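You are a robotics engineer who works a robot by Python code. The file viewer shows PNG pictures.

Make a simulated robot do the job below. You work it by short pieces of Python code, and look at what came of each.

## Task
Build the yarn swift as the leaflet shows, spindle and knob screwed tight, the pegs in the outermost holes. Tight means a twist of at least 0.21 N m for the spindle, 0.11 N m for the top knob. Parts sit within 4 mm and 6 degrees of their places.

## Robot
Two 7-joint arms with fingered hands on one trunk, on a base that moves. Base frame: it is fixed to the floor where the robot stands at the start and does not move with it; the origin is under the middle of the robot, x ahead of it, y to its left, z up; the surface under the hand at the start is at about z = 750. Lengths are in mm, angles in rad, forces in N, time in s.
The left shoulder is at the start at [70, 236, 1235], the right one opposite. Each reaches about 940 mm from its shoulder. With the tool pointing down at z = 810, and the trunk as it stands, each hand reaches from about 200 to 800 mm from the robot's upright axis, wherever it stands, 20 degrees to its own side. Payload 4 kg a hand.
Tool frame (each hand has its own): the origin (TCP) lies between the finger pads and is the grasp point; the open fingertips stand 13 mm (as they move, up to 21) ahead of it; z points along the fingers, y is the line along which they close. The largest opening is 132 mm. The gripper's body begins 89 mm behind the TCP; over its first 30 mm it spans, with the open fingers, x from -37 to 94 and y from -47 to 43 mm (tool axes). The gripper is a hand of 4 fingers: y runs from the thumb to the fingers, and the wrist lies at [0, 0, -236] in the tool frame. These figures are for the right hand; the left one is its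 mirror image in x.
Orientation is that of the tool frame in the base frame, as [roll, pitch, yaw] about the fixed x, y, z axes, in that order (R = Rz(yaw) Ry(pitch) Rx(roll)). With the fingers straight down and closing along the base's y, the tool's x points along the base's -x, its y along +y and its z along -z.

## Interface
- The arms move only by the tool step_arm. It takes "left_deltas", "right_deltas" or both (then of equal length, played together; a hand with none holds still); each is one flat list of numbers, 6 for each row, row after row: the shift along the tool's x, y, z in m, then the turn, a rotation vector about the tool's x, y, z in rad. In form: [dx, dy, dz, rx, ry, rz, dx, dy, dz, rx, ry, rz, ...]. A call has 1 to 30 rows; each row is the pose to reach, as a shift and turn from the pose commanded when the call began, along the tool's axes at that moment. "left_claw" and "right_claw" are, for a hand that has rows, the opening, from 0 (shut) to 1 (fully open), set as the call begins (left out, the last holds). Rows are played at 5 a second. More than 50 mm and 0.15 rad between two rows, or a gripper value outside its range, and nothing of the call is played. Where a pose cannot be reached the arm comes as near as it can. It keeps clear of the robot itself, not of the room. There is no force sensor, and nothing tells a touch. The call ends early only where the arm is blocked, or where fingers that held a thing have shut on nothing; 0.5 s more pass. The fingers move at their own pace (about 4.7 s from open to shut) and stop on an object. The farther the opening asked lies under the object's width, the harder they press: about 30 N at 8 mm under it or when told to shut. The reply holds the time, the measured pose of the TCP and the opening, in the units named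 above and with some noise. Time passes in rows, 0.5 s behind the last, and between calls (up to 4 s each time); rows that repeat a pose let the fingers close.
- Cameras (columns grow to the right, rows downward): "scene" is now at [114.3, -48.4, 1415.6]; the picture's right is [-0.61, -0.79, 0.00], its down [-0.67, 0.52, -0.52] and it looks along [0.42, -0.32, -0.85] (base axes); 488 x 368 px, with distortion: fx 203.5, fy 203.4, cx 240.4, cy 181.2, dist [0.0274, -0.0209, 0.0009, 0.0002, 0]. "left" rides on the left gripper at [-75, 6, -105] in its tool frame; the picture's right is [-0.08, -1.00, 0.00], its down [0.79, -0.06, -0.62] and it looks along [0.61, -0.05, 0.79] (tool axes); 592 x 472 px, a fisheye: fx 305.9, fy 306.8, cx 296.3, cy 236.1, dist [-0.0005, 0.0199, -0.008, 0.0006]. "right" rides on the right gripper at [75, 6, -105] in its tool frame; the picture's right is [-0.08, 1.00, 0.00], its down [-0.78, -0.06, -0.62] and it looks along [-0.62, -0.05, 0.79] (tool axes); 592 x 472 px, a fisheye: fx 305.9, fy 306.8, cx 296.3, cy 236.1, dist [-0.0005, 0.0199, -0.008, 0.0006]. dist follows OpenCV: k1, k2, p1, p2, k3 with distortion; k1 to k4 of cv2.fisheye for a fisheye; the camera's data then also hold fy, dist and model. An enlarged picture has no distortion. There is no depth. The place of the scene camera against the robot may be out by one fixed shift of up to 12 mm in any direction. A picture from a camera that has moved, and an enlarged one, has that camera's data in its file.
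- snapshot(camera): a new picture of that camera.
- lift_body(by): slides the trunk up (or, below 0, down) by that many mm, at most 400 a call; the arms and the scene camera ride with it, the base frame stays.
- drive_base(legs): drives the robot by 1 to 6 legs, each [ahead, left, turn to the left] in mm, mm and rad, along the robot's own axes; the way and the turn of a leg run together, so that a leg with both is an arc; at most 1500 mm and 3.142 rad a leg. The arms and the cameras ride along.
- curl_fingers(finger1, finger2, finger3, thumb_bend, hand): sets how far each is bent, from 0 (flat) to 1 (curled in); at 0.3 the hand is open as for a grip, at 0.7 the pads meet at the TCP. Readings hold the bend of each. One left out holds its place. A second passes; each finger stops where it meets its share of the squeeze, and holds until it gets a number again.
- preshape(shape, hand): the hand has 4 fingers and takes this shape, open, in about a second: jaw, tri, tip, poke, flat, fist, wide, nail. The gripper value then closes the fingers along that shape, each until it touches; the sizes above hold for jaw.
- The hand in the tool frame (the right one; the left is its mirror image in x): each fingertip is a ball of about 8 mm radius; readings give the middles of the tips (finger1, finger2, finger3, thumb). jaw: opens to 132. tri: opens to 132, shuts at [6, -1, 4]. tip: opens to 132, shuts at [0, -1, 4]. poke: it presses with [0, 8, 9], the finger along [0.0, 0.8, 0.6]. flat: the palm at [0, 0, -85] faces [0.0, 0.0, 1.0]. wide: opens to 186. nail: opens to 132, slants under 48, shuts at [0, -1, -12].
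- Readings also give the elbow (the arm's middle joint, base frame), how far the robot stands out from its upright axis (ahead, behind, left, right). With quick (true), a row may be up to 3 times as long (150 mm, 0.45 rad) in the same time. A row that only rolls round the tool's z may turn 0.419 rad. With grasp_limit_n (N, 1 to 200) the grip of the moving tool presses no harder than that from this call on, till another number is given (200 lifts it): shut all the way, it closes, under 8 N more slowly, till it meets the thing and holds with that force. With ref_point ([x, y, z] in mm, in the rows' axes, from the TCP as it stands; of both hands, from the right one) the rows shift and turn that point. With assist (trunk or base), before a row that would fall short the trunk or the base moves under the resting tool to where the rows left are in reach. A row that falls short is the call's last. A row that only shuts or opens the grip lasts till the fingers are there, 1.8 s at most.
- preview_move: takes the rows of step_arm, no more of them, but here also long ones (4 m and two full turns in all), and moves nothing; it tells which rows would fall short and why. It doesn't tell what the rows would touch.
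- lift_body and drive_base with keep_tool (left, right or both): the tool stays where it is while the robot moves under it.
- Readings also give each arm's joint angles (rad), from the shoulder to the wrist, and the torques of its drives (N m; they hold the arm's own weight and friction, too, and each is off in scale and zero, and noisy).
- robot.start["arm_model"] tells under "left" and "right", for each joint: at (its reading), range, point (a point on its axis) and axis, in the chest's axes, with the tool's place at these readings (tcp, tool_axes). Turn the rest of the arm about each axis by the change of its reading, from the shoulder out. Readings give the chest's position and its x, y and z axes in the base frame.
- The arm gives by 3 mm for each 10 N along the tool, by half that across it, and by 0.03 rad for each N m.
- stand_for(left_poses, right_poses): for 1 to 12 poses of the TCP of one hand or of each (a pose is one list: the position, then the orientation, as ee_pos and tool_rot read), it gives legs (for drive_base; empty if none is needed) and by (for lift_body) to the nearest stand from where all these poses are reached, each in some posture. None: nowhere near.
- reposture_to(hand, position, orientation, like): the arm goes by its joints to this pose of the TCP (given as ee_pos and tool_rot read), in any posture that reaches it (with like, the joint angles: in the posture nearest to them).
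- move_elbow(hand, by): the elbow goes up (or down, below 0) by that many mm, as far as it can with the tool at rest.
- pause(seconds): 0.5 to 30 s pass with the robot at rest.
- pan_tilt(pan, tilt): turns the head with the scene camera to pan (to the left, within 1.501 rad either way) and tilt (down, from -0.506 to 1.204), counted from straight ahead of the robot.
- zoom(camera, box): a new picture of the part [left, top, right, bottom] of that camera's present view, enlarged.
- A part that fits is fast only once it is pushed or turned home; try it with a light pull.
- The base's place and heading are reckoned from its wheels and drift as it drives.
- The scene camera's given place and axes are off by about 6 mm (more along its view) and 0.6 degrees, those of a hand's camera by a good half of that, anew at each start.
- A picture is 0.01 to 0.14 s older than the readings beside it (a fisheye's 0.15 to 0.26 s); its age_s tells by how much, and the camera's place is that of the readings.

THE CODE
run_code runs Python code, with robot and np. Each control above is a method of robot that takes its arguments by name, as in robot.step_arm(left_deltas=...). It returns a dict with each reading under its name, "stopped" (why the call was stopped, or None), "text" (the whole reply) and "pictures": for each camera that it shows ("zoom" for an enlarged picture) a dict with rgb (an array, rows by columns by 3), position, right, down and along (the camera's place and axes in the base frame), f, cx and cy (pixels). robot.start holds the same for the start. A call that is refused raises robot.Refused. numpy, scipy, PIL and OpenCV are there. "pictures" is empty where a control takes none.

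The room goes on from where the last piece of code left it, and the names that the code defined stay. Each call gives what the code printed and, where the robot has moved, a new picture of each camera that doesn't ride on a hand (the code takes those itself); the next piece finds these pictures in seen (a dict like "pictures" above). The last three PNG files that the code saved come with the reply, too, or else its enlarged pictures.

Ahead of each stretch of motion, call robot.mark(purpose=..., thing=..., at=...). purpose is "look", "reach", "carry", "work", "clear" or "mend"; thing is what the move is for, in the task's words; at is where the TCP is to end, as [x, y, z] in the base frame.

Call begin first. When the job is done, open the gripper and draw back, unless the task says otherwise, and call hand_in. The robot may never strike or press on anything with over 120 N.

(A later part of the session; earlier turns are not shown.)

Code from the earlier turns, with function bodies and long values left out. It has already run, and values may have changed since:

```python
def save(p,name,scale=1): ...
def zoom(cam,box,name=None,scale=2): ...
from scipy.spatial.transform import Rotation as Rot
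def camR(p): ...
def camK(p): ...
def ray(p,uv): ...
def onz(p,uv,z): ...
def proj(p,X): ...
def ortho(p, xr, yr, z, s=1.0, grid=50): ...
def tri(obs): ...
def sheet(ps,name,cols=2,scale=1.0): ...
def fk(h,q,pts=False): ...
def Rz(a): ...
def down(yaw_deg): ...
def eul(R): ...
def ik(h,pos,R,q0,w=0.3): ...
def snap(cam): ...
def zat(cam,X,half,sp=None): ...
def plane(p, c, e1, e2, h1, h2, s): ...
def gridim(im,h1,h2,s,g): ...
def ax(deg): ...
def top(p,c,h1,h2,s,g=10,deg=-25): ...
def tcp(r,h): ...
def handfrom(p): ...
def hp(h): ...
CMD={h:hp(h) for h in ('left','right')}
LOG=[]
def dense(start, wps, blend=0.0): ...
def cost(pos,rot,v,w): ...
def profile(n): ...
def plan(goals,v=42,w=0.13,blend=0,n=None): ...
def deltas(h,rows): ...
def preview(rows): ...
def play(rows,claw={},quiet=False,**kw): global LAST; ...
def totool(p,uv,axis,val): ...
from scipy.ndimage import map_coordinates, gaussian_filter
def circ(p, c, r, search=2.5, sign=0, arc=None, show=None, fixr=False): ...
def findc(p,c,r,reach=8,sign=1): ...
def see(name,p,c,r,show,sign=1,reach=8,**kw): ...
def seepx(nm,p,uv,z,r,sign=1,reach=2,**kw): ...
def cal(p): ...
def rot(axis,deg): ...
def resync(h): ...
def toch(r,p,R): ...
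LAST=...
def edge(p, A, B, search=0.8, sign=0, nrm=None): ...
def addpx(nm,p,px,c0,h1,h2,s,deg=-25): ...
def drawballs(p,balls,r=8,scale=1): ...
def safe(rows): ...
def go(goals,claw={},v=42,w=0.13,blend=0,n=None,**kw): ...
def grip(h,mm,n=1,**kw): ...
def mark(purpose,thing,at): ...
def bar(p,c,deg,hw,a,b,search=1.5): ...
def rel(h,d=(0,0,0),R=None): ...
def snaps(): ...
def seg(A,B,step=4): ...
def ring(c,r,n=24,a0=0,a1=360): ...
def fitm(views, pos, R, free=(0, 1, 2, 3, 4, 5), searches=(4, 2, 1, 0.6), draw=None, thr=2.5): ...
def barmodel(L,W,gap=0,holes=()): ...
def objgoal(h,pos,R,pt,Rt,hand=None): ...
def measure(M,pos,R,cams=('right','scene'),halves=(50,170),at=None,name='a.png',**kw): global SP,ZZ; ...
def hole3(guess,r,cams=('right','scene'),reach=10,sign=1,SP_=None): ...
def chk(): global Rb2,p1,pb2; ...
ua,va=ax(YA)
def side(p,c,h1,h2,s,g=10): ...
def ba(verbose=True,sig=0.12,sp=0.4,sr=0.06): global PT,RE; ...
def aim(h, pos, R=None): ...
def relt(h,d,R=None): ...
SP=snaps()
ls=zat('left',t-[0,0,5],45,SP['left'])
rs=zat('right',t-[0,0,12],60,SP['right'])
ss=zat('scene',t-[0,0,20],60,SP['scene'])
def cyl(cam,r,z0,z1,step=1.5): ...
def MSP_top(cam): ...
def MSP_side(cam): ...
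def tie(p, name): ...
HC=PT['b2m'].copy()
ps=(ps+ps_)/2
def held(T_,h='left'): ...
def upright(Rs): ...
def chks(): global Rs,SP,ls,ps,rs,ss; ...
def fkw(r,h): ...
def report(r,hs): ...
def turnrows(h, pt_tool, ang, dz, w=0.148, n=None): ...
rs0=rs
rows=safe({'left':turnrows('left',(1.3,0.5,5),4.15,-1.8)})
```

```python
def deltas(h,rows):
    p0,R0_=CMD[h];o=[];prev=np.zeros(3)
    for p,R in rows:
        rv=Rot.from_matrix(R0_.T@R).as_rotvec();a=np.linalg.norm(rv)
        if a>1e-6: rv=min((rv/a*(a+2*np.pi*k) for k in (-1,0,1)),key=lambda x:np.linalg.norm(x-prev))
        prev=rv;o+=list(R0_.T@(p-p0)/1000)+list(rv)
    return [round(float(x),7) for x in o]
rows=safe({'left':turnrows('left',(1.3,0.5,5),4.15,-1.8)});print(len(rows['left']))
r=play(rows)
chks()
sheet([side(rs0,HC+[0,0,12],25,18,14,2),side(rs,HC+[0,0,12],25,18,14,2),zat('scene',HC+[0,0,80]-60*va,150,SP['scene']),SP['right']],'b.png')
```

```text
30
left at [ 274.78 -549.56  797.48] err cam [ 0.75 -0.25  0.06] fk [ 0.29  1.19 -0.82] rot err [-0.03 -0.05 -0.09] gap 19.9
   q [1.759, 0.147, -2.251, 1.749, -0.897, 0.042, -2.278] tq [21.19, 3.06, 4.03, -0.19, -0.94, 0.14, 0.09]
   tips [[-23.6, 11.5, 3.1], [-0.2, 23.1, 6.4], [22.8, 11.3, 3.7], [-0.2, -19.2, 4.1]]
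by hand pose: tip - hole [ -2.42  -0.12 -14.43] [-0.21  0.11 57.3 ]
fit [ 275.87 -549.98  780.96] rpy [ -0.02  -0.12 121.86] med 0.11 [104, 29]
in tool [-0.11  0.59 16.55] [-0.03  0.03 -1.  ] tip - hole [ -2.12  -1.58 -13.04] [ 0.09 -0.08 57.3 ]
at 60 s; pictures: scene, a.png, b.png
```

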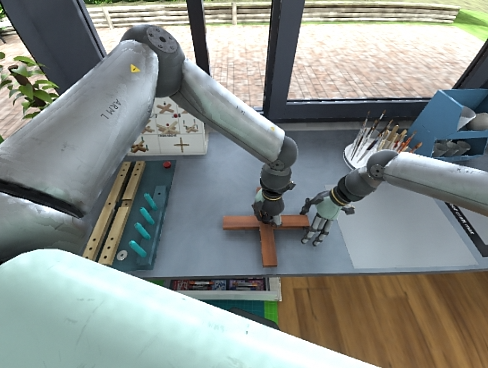

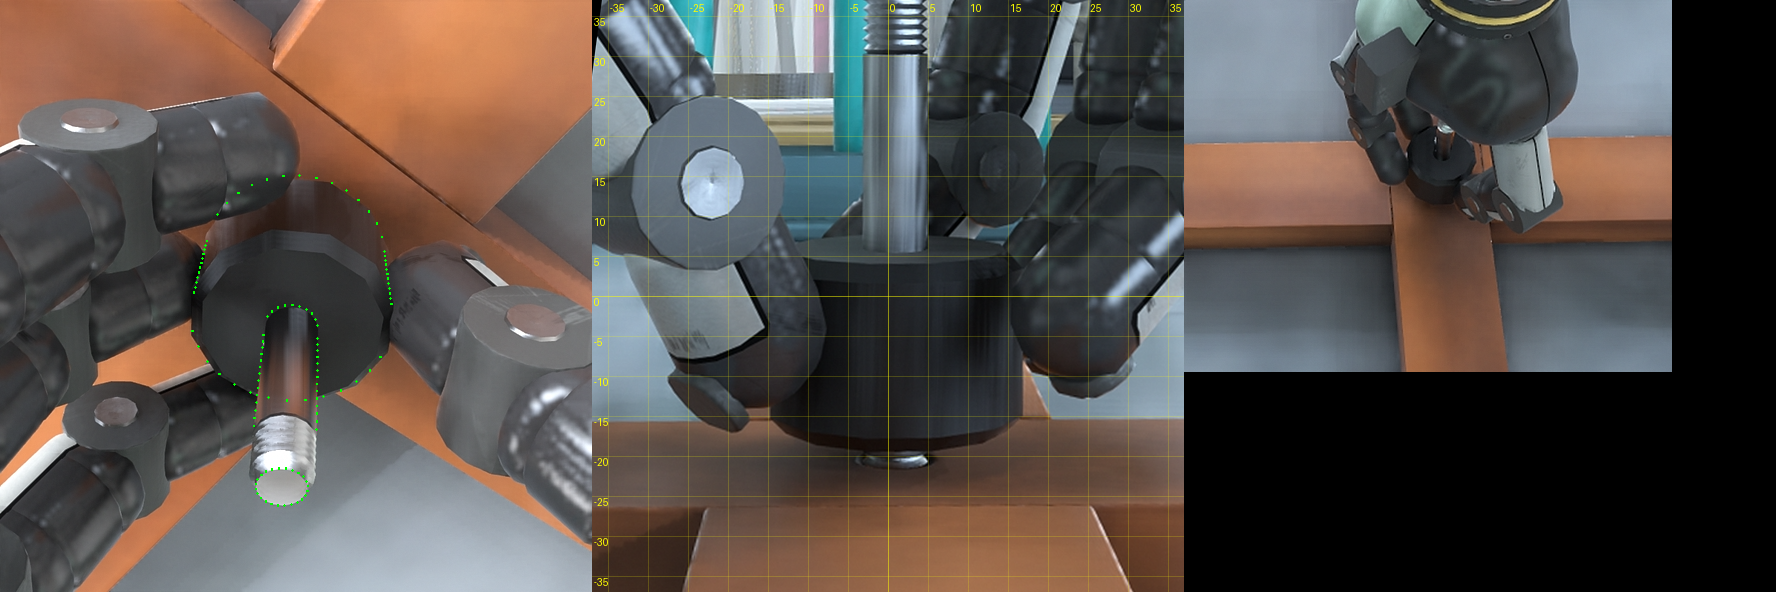

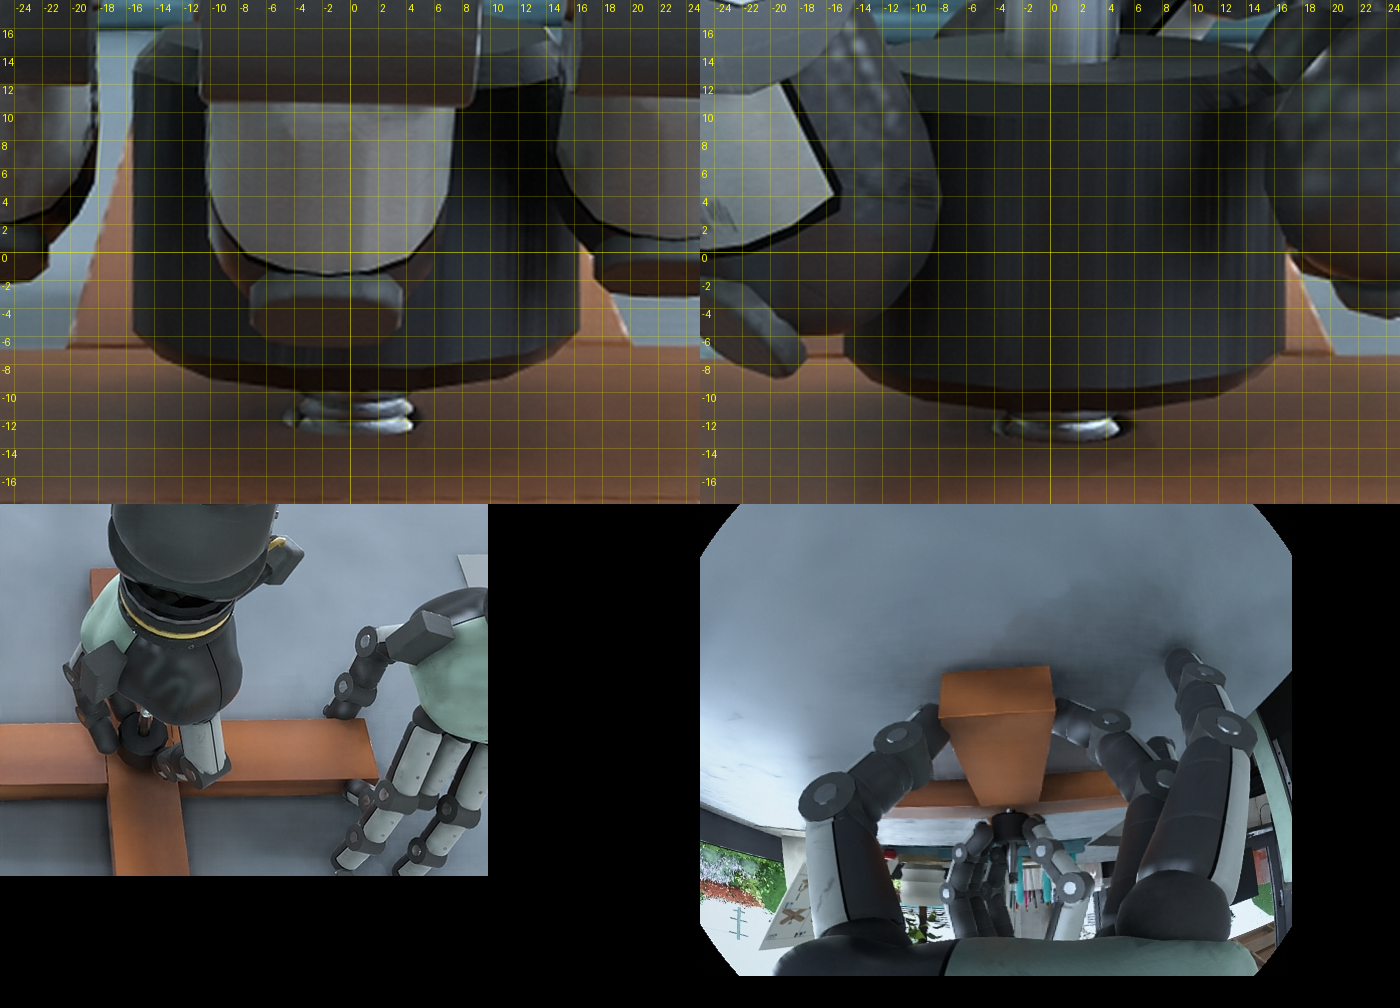

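```python
def yawof(R): return np.degrees(np.arctan2(-R[1,0],-R[0,0]))
def roll(h,ang,dz=0,w=0.41):
    p0,R0_=CMD[h];m=1
    while profile(m).sum()*w<abs(ang): m+=1
    s=np.cumsum(profile(m))/profile(m).sum()
    return {h:[(p0+R0_[:,2]*(-dz*x),R0_@Rz(ang*x)) for x in s]}
p=(CMD['left'][0]+CMD['left'][1]@[0,0.8,0],down(yawof(CMD['left'][1])))
r=play({'left':[CMD['left'],CMD['left'],p]},{'left':42})
print([l for l in r['text'].split('\n') if 'allow' in l])
r=play(safe(roll('left',-5.1)))
print([l for l in r['text'].split('\n') if 'allow' in l])
```

```text
left at [ 276.88 -549.72  795.52] err cam [ 2.06 -0.5  -1.93] fk [ 1.22  1.23 -0.82] rot err [ 0.14 -0.23  0.31] gap 42.2
   q [1.756, 0.148, -2.251, 1.719, -0.899, 0.093, -2.297] tq [21.01, 1.52, 5.8, -1.31, 0.14, -0.02, 0.1]
   tips [[-23.8, 28.5, 4.9], [-0.2, 28.6, 4.9], [22.7, 29.5, 5.1], [0.2, -30.8, 3.8]]
["left joints allow a turn about the tool's z of: [0.873, -5.411]"]
left at [ 278.91 -549.03  795.87] err cam [ 4.09  0.19 -1.58] fk [1.84 1.64 0.6 ] rot err [ 0.29 -0.23  0.34] gap 42.3
   q [1.477, 0.286, -1.841, 1.655, -1.283, -0.113, 2.628] tq [21.87, -0.03, 6.78, 1.11, -0.14, -0.02, 0.1]
   tips [[-23.8, 28.5, 4.9], [-0.2, 28.6, 4.9], [22.7, 29.5, 5.1], [0.2, -30.8, 3.8]]
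["left joints allow a turn about the tool's z of: [5.934, -0.349]"]
at 66 s; pictures: scene
```

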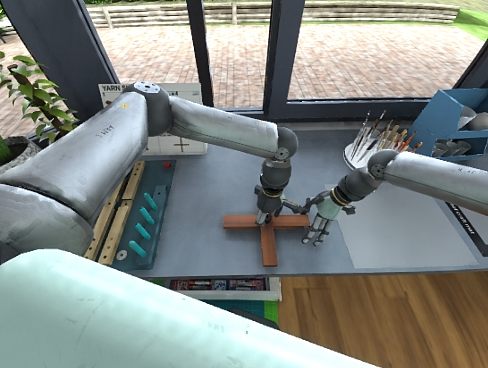

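```python
def chks(z=779,guess=None):
    global SP,ps,ls,rs,ss
    SP=snaps();t,R=handfrom(SP['left']);g_=t.copy() if guess is None else np.array(guess);g_[2]=z
    ls=zat('left',t-[0,0,5],45,SP['left']);rs=zat('right',HC+[0,0,18],40,SP['right']);ss=zat('scene',HC+[0,0,80]-60*va,150,SP['scene']);dr=[]
    ps,Rs=fitm([(ls,MSP_top)],g_,np.eye(3),free=(0,1),searches=(3,1.5,0.8,0.5),thr=1.0)
    ps,Rs=fitm([(ls,MSP_top)],ps,np.eye(3),free=(0,1,2),searches=(1,0.5),thr=1.0,draw=dr)
    print('in tool',R.T@(ps-t),'yaw',yawof(R))
    sheet([dr[0],side(rs,HC+[0,0,12],21,21,14,2),ss],'a.png',cols=3);return R.T@(ps-t)
off=chks()
```

```text
fit [ 275.56 -548.94  779.  ] rpy [0. 0. 0.] med 0.10 [103]
fit [ 275.91 -548.67  778.41] rpy [0. 0. 0.] med 0.06 [104]
in tool [-2.55 -1.74 17.44] yaw -150.7998303747855
at 66 s; pictures: a.png
```

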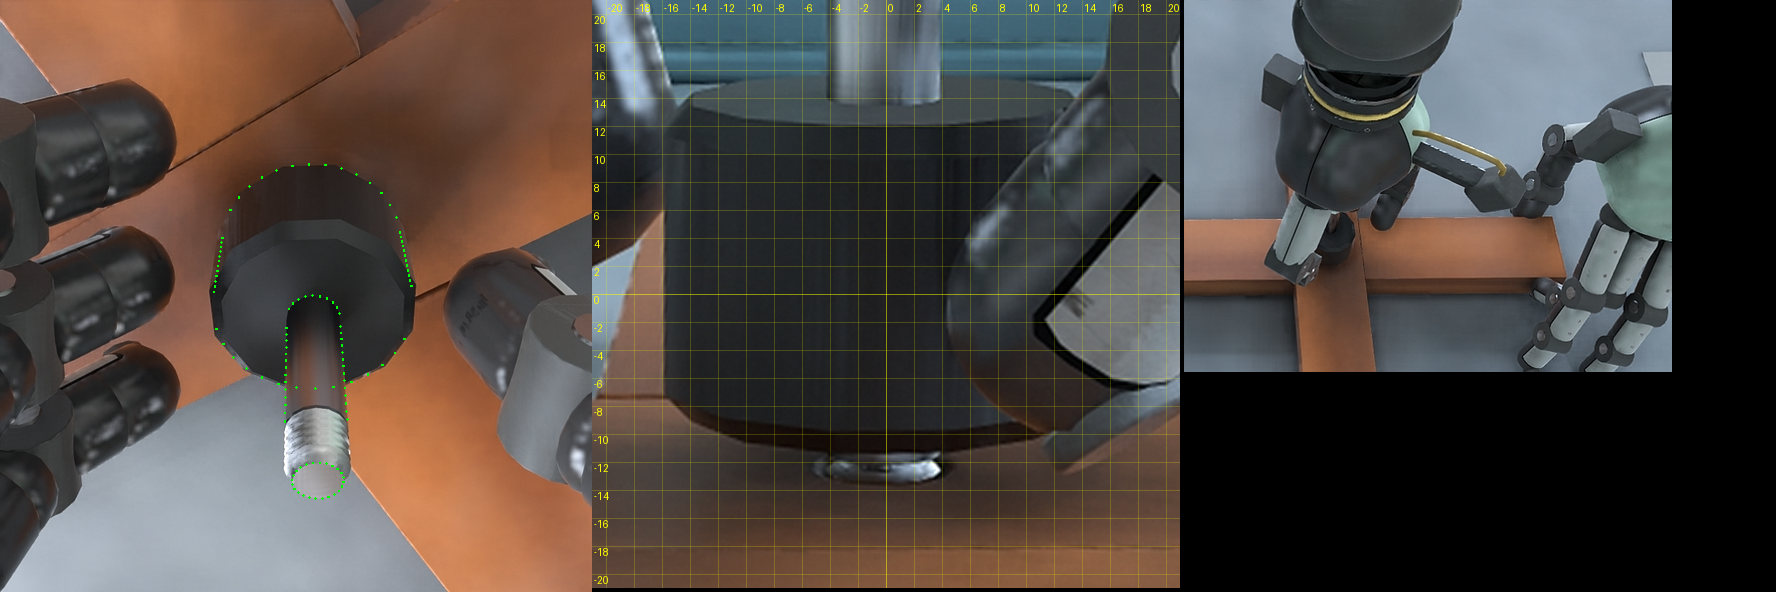

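```python
p=relt('left',[off[0],off[1]-0.2,0])
r=play({'left':[p]*5},{'left':19})
try:
    r=play(safe(roll('left',5.45,-1.3)))
except robot.Refused as e:
    print('refused',e)
    r=play(safe(roll('left',5.45)))
off=chks(777.5)
```

```text
left at [ 274.86 -549.2   796.35] err cam [ 3.21 -0.45 -1.1 ] fk [ 1.85  2.14 -0.82] rot err [ 0.1  -0.25  0.31] gap 22.4
   q [1.473, 0.284, -1.841, 1.662, -1.283, -0.12, 2.639] tq [23.56, 0.23, 7.88, 1.03, 0.44, -0.28, 0.16]
   tips [[-22.9, 7.3, 0.8], [0.1, 25.3, 6.0], [22.3, 12.1, 3.5], [-0.1, -17.9, 1.3]]
left at [ 272.92 -550.16  796.15] err cam [ 1.27 -1.41  0.  ] fk [2.13 0.89 0.05] rot err [-0.08 -0.23  0.27] gap 20.2
   q [1.806, 0.101, -2.33, 1.738, -0.81, 0.119, -2.594] tq [20.01, 2.55, 3.24, -1.38, -0.64, -0.01, 0.07]
   tips [[-23.7, 14.2, 3.8], [-0.7, 23.5, 6.1], [22.5, 11.9, 3.5], [-0.2, -21.1, 4.1]]
fit [ 273.84 -549.62  777.5 ] rpy [0. 0. 0.] med 0.07 [104]
fit [ 273.77 -550.01  777.95] rpy [0. 0. 0.] med 0.08 [106]
in tool [ 0.35  0.72 18.2 ] yaw -103.13413195048844
at 71 s; pictures: scene, a.png
```

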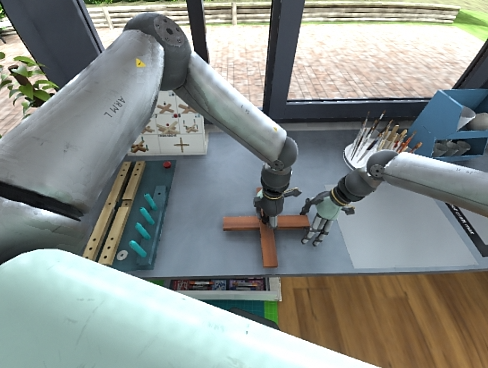

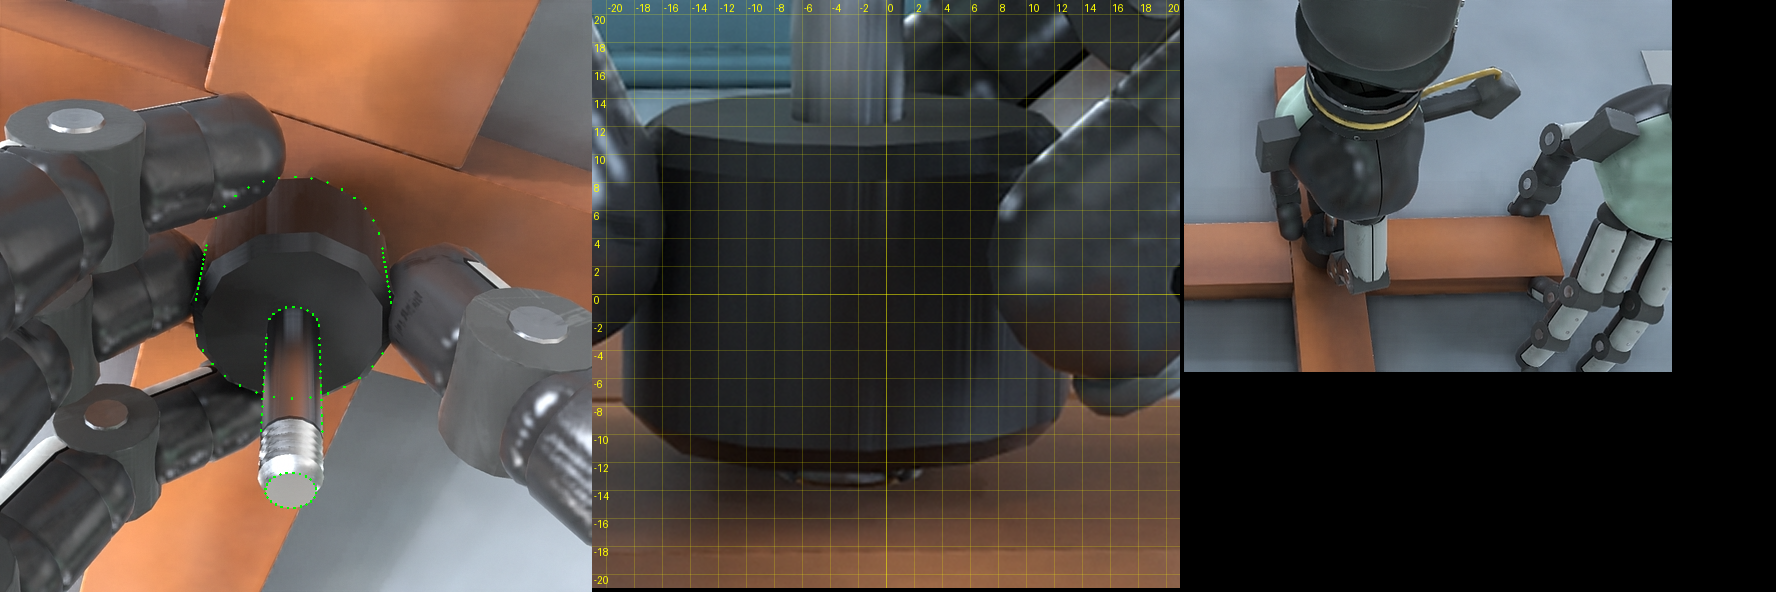

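```python
def cycle(z,ang=5.45,back=5.45,cl=20,op=42,pitch=1.5):
    play({'left':[CMD['left']]*2},{'left':op},quiet=True)
    play(safe(roll('left',-back)),quiet=True)
    off=chks(z)
    assert np.hypot(*off[:2])<4.5
    play({'left':[relt('left',[off[0]*0.8,(off[1]-1.0)*0.8,0])]*4},{'left':cl})
    return play(safe(roll('left',ang,-pitch*ang/2/np.pi)))
r=cycle(777.6)
off=chks(776.3)
```

```text
fit [ 273.73 -549.35  777.6 ] rpy [0. 0. 0.] med 0.11 [107]
fit [ 274.38 -548.87  776.71] rpy [0. 0. 0.] med 0.06 [100]
in tool [ 0.34 -0.83 18.26] yaw -150.55669559627594
left at [ 275.45 -546.86  794.51] err cam [ 4.26  0.47 -1.63] fk [ 4.05  1.43 -1.3 ] rot err [ 0.   -0.37  0.24] gap 23.6
   q [1.468, 0.288, -1.847, 1.667, -1.274, -0.129, 2.639] tq [23.36, -0.64, 6.98, 1.65, 0.49, -0.12, 0.18]
   tips [[-23.4, 9.4, 1.4], [-0.7, 25.6, 6.3], [22.9, 11.3, 1.4], [0.2, -17.4, 1.3]]
left at [ 273.27 -548.    794.41] err cam [ 2.09 -0.66 -0.43] fk [ 0.09  0.22 -0.59] rot err [0.03 0.14 0.09] gap 22.1
   q [1.787, 0.115, -2.309, 1.735, -0.833, 0.108, -2.609] tq [21.41, 1.29, 3.47, -0.96, -0.72, 0.16, 0.14]
   tips [[-23.8, 14.5, 4.1], [0.0, 24.1, 6.1], [22.7, 13.9, 3.0], [0.3, -20.5, 3.6]]
fit [ 274.91 -548.42  776.3 ] rpy [0. 0. 0.] med 0.10 [95]
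fit [ 274.75 -549.44  777.57] rpy [0. 0. 0.] med 0.12 [106]
in tool [-1.06  1.81 16.84] yaw -103.30911687023892
at 81 s; pictures: scene, a.png
```

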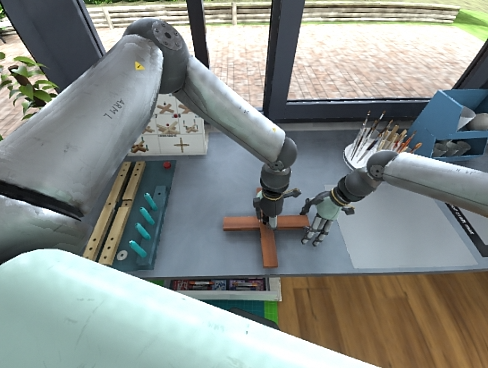

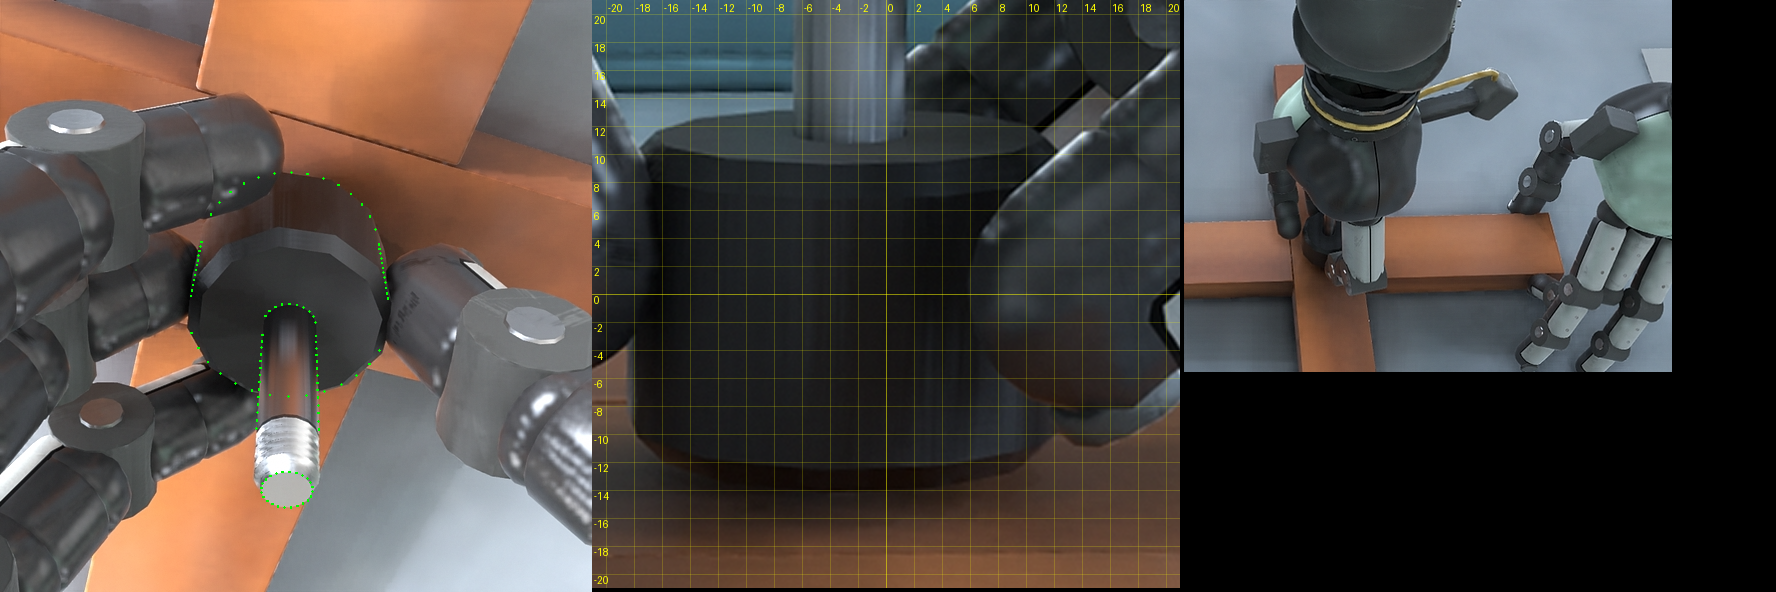

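```python
r=cycle(776.5)
off=chks(775.5)
```

```text
fit [ 274.81 -547.01  776.5 ] rpy [0. 0. 0.] med 0.06 [99]
fit [ 274.48 -547.21  776.96] rpy [0. 0. 0.] med 0.06 [110]
in tool [-1.37  1.36 17.38] yaw -150.6604023303499
left at [ 273.61 -546.21  793.33] err cam [ 3.25  1.9  -1.51] fk [ 2.86  1.97 -2.06] rot err [ 0.1  -0.33  0.3 ] gap 24.3
   q [1.459, 0.288, -1.841, 1.663, -1.279, -0.136, 2.635] tq [23.09, -0.43, 7.62, 1.52, 0.4, -0.11, 0.22]
   tips [[-23.4, 7.6, -0.5], [-0.4, 25.5, 4.9], [22.1, 11.0, 2.4], [-0.5, -16.9, 1.9]]
left at [ 272.83 -548.94  793.75] err cam [ 2.47 -0.82  0.21] fk [ 1.45 -0.87  0.51] rot err [-0.1   0.08  0.12] gap 22.4
   q [1.777, 0.122, -2.297, 1.73, -0.843, 0.099, -2.62] tq [22.08, 1.45, 4.3, -0.64, -0.5, 0.22, 0.13]
   tips [[-22.3, 15.3, 4.0], [-0.6, 23.5, 6.7], [23.3, 14.2, 3.9], [-0.1, -19.7, 3.9]]
fit [ 274.4  -549.03  775.5 ] rpy [0. 0. 0.] med 0.09 [93]
fit [ 274.29 -549.65  776.2 ] rpy [0. 0. 0.] med 0.09 [102]
in tool [-0.32  1.6  17.54] yaw -103.28282006775756
at 91 s; pictures: scene, a.png
```

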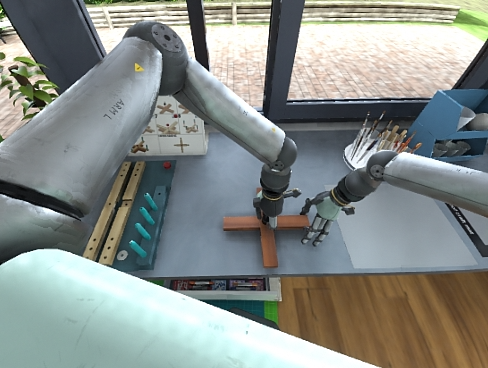

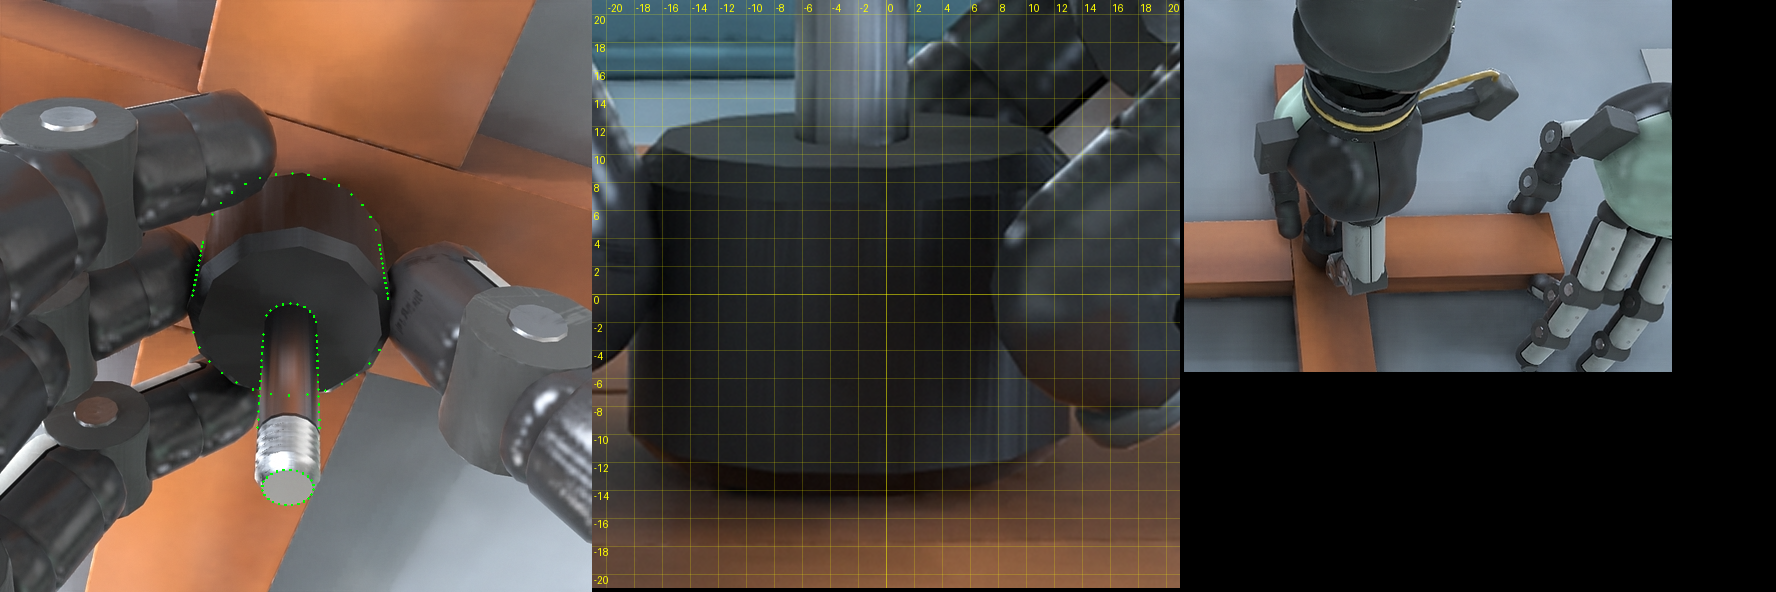

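```python
def polyang(p,c,r0,r1,N=12):
    # orientation (deg, modulo 360/N) of a level N-gon edge between radii r0 and r1
    q=cal(p);img=gaussian_filter(np.asarray(p['rgb']).astype(float).sum(2),0.8)
    an=np.radians(np.arange(0,360,1.0));rs_=np.arange(r0-1,r1+1,0.05)
    X=np.array(c)+np.stack([np.cos(an)[:,None]*rs_,np.sin(an)[:,None]*rs_,0*an[:,None]*rs_],-1);uv=proj(q,X.reshape(-1,3))
    I=map_coordinates(img,[uv[:,1],uv[:,0]],order=1).reshape(len(an),-1);G=np.minimum(np.abs(np.gradient(np.log(I+20),axis=1)),0.03)
    best=[]
    for a0 in np.arange(0,360/N,0.5):
        f=np.cos(np.pi/N)/np.cos((an-np.radians(a0))%(2*np.pi/N)-np.pi/N)
        Rr=np.arange(r0,r1,0.05);j=np.round((f[:,None]*Rr-rs_[0])/0.05).astype(int).clip(0,len(rs_)-1)
        S=G[np.arange(360)[:,None],j];best.append(sum(np.roll(S,-k,0)[:40].sum(0).max() for k in range(0,360,10)))
    return np.arange(0,360/N,0.5)[np.argmax(best)]
def twist(z=775.3):
    off=chks(z);t,R=handfrom(SP['left']);a=polyang(ls,ps+[0,0,22],13,14.8);print('polygon: world %.1f  in hand %.1f'%(a,(a-yawof(R))%30),'tq7',LAST['left_joint torques'][6])
twist(775.6)
r=cycle(775.6,ang=1.5,cl=18)
twist()
```

```text
fit [ 274.39 -549.1   775.6 ] rpy [0. 0. 0.] med 0.08 [95]
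fit [ 274.3  -549.61  776.18] rpy [0. 0. 0.] med 0.08 [100]
in tool [-0.28  1.59 17.57] yaw -103.28282006775756
polygon: world 14.5  in hand 27.8 tq7 0.13
fit [ 274.86 -548.64  775.6 ] rpy [0. 0. 0.] med 0.08 [99]
fit [ 275.01 -548.55  775.38] rpy [0. 0. 0.] med 0.07 [100]
in tool [ 1.96  1.36 17.17] yaw -150.807411672174
left at [ 275.37 -546.33  791.54] err cam [ 3.49  1.27 -2.01] fk [ 1.1   2.88 -2.4 ] rot err [ 0.16 -0.29 -0.  ] gap 21.6
   q [1.436, 0.291, -1.815, 1.653, -1.299, -0.15, 2.618] tq [22.54, -0.98, 8.05, 1.85, 0.65, -0.16, 0.21]
   tips [[-23.1, 8.6, 1.5], [0.3, 25.2, 5.7], [23.1, 9.9, 2.3], [-0.3, -16.3, 2.1]]
left at [ 275.09 -548.53  791.21] err cam [ 3.22 -0.92 -1.97] fk [ 3.32  2.39 -1.59] rot err [ 0.34 -0.33  0.37] gap 20.6
   q [1.599, 0.237, -2.035, 1.688, -1.115, -0.026, 1.206] tq [20.94, -2.75, 7.13, 0.74, 1.05, 0.21, 0.14]
   tips [[-23.1, 12.8, 2.4], [0.2, 23.5, 6.3], [22.6, 13.0, 4.3], [-0.1, -19.5, 4.5]]
fit [ 272.69 -548.02  775.3 ] rpy [0. 0. 0.] med 0.13 [99]
fit [ 273.53 -549.11  774.  ] rpy [0. 0. 0.] med 0.06 [98]
in tool [-0.33  1.76 17.2 ] yaw 123.28669976750852
polygon: world 20.0  in hand 16.7 tq7 0.14
at 99 s; pictures: scene, a.png
```

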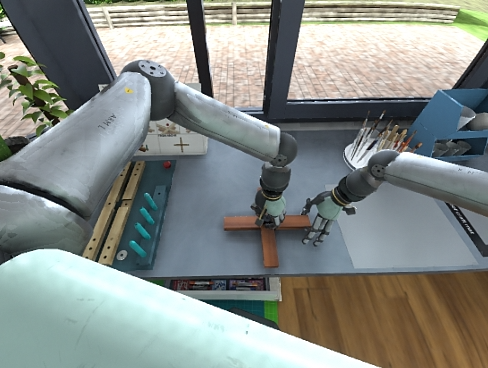

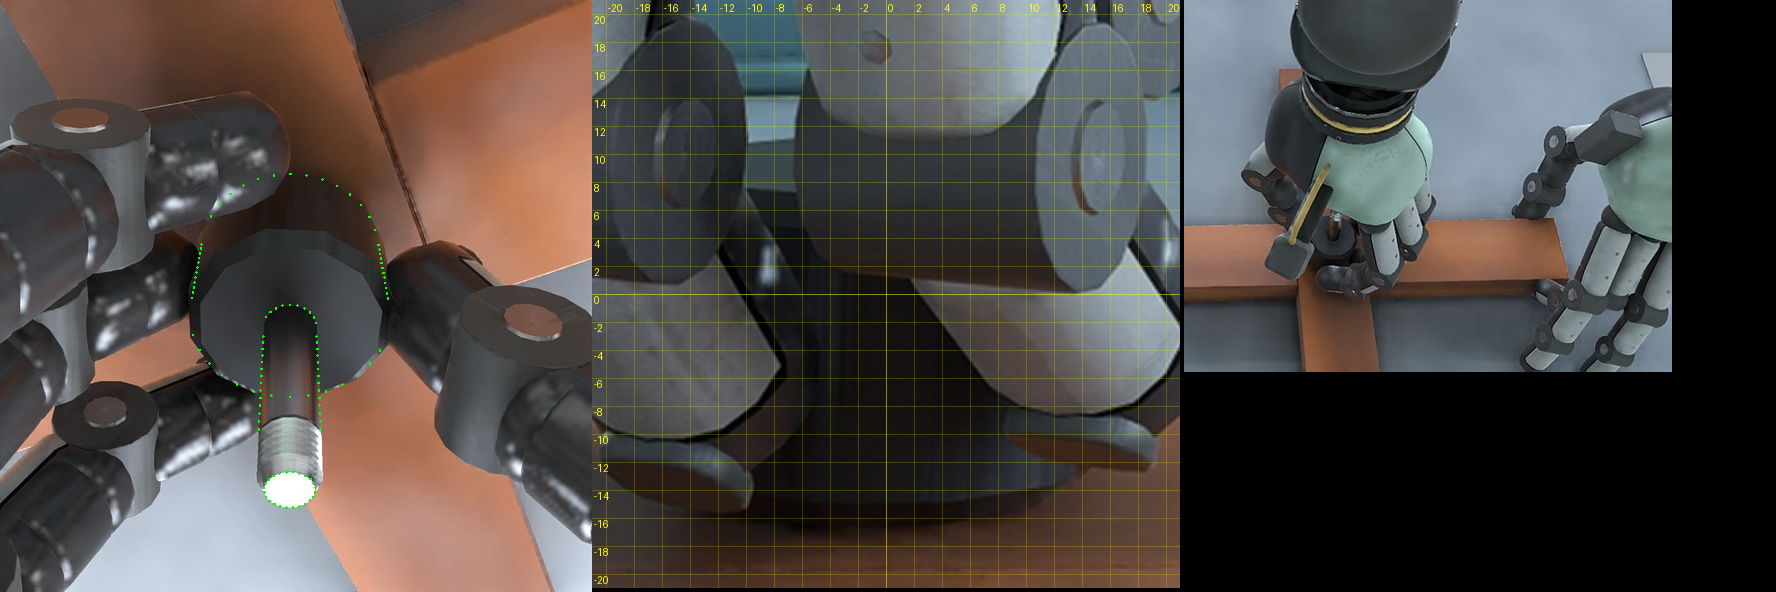

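```python
import io,contextlib
def twist(z=775.0):
    with contextlib.redirect_stdout(io.StringIO()): off=chks(z)
    t,R=handfrom(SP['left']);a=polyang(ls,ps+[0,0,22],13,14.8);ih=(a-yawof(R))%30
    print('yaw %.1f (cmd %.1f) polygon: world %.1f  in hand %.1f'%(yawof(R),yawof(CMD['left'][1]),a,ih),'tq7',LAST['left_joint torques'][6],'off',off,'gap',LAST['left_finger_gap']);return ih
for i in range(4):
    r=play(roll('left',0.45,-0.05,w=0.25),quiet=True);ih=twist()
    if abs((ih-16.7+15)%30-15)>2.6 or abs(r['left_joint torques'][6]-0.13)>0.15: break
```

```text
yaw 97.5 (cmd 97.1) polygon: world 23.5  in hand 16.0 tq7 0.14 off [-0.83  1.68 17.06] gap 20.6
yaw 71.9 (cmd 71.4) polygon: world 29.0  in hand 17.1 tq7 0.12 off [-0.33  1.55 17.45] gap 20.6
yaw 46.1 (cmd 45.6) polygon: world 3.5  in hand 17.4 tq7 0.18 off [-0.14  1.55 17.6 ] gap 20.6
yaw 20.1 (cmd 19.8) polygon: world 6.5  in hand 16.4 tq7 0.12 off [-0.24  1.67 17.69] gap 20.6
at 103 s; pictures: scene, a.png
```

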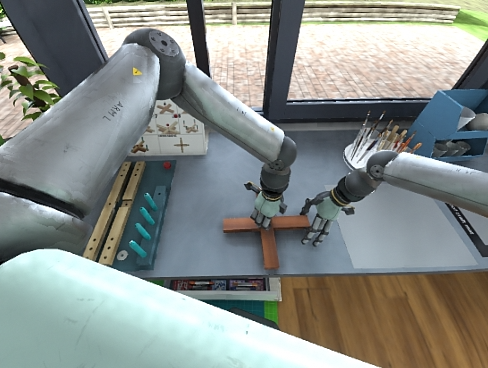

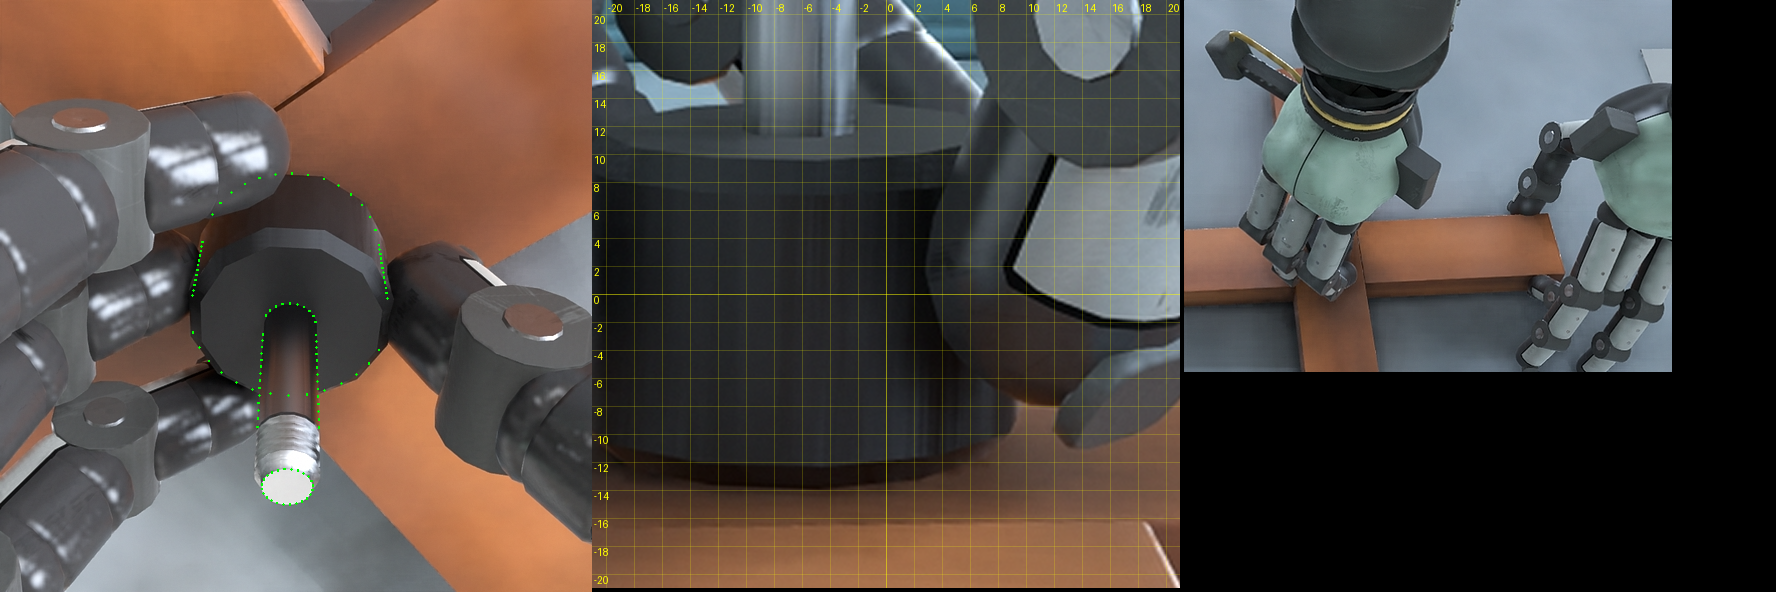

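```python
for i in range(4):
    r=play(roll('left',0.45,-0.05,w=0.25),quiet=True);ih=twist()
    if abs((ih-16.7+15)%30-15)>2.6 or abs(r['left_joint torques'][6]-0.13)>0.15: break
report(r,['left','right'])
```

```text
yaw -5.9 (cmd -6.0) polygon: world 10.5  in hand 16.4 tq7 0.13 off [-0.45  1.73 17.21] gap 20.6
yaw -31.7 (cmd -31.8) polygon: world 13.5  in hand 15.2 tq7 0.13 off [-0.83  1.76 16.98] gap 20.6
yaw -57.3 (cmd -57.6) polygon: world 18.5  in hand 15.8 tq7 0.07 off [-0.61  1.66 17.23] gap 20.6
yaw -83.1 (cmd -83.3) polygon: world 23.5  in hand 16.6 tq7 0.03 off [-0.78  1.69 17.1 ] gap 20.6
left at [ 273.7  -549.34  792.05] err cam [ 1.82 -1.73 -0.74] fk [1.54 1.35 0.02] rot err [-0.1  -0.08  0.23] gap 20.6
   q [1.766, 0.134, -2.278, 1.728, -0.866, 0.093, -2.278] tq [22.24, 1.93, 4.21, -1.09, -0.76, 0.24, 0.03]
   tips [[-23.1, 12.8, 2.4], [0.2, 23.5, 6.3], [22.6, 13.0, 4.3], [-0.1, -19.5, 4.5]]
right at [ 221.06 -671.31  771.4 ] err cam [3.14 1.92 0.74] fk [1.36 3.7  2.03] rot err [-0.07 -0.04  0.32] gap 39.3
   q [1.408, 0.559, -1.88, 1.491, -0.913, 0.246, -0.934] tq [20.74, 3.95, 7.01, 0.52, 0.32, -0.16, 0.17]
   tips [[23.3, 78.1, 4.5], [0.3, 26.9, 4.0], [-22.4, 78.0, 3.1], [-0.3, -28.7, 3.5]]
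at 106 s; pictures: scene, a.png
```

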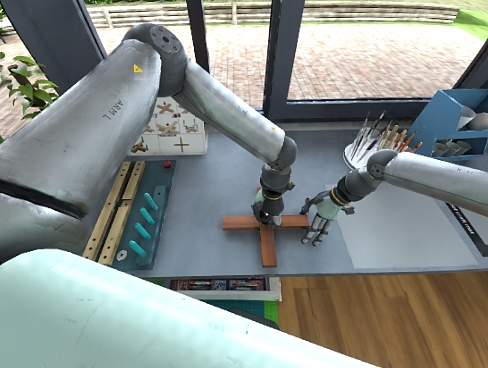

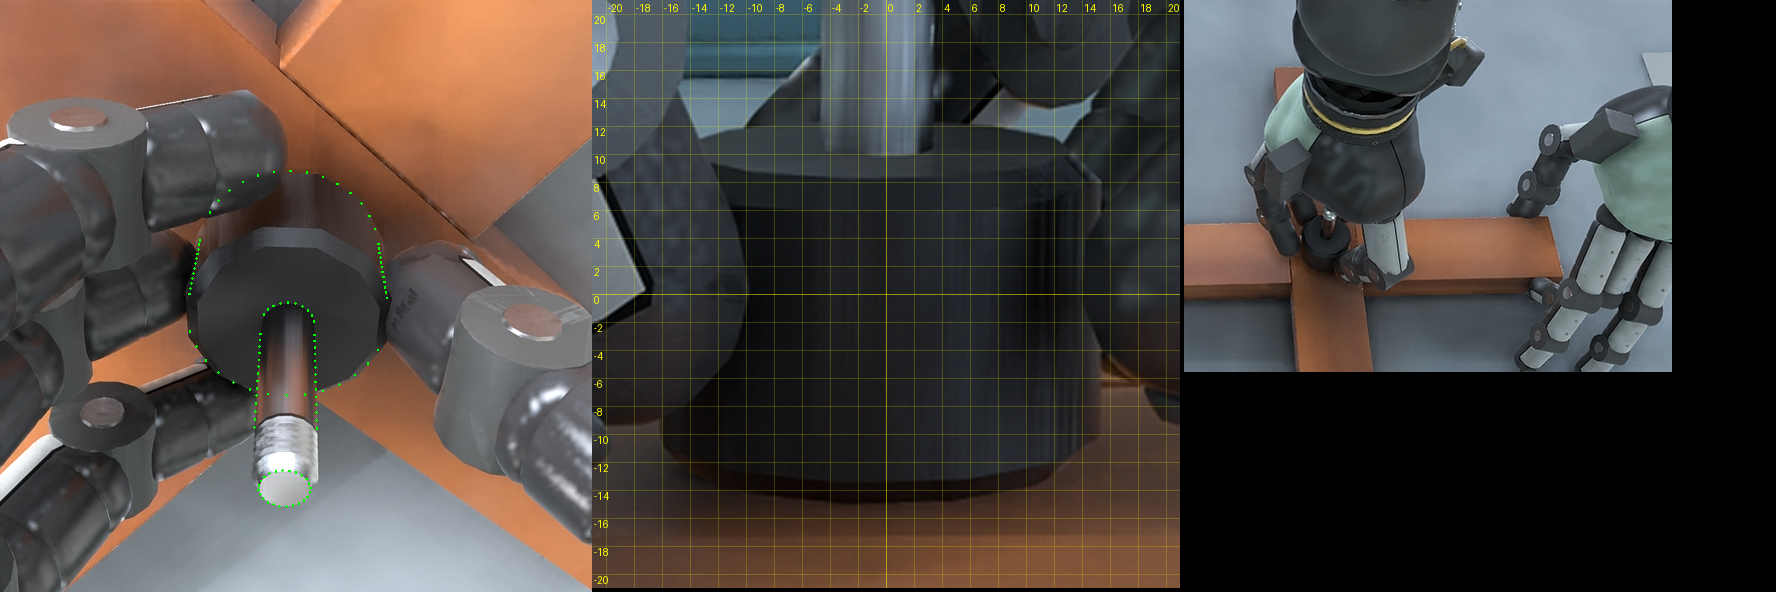

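```python
r=play(safe(roll('left',0.35,-0.05,w=0.2)),quiet=True);ih=twist()
report(r,['left'])
print([ (round(x[3]['clock']),x[3]['left_joint torques'][6]) for x in LOG])
rw=zat('right',HC,70,SP['right'])
sheet([side(rw,HC,60,30,10,0)],'b.png',cols=1)
```

```text
yaw -103.1 (cmd -103.4) polygon: world 10.0  in hand 23.1 tq7 0.06 off [-1.49  2.06 16.87] gap 21.0
left at [ 275.62 -548.11  791.3 ] err cam [ 3.74 -0.51 -1.43] fk [ 3.1   1.34 -0.4 ] rot err [ 0.22 -0.1   0.31] gap 21.0
   q [1.799, 0.103, -2.332, 1.728, -0.81, 0.122, -2.599] tq [20.61, 1.63, 4.44, -0.95, -0.45, 0.11, 0.06]
   tips [[-23.1, 12.8, 2.4], [-0.2, 25.2, 6.0], [22.6, 13.0, 4.3], [-0.1, -19.5, 4.5]]
[(8, 0.14), (12, 0.09), (12, 0.09), (19, 0.14), (20, 0.02), (21, 0.07), (23, 0.12), (28, 0.14), (29, 0.22), (30, 0.16), (31, 0.11), (32, 0.0), (33, 0.11), (39, 0.14), (39, 0.14), (41, 0.17), (41, 0.17), (43, 0.11), (43, 0.11), (45, 0.08), (50, 0.17), (52, 0.13), (53, 0.05), (60, 0.09), (62, 0.1), (66, 0.1), (67, 0.16), (71, 0.07), (78, 0.18), (81, 0.14), (88, 0.22), (92, 0.13), (98, 0.21), (100, 0.14), (106, 0.03), (106, 0.03), (107, 0.06)]
at 107 s; pictures: scene, a.png, b.png
```

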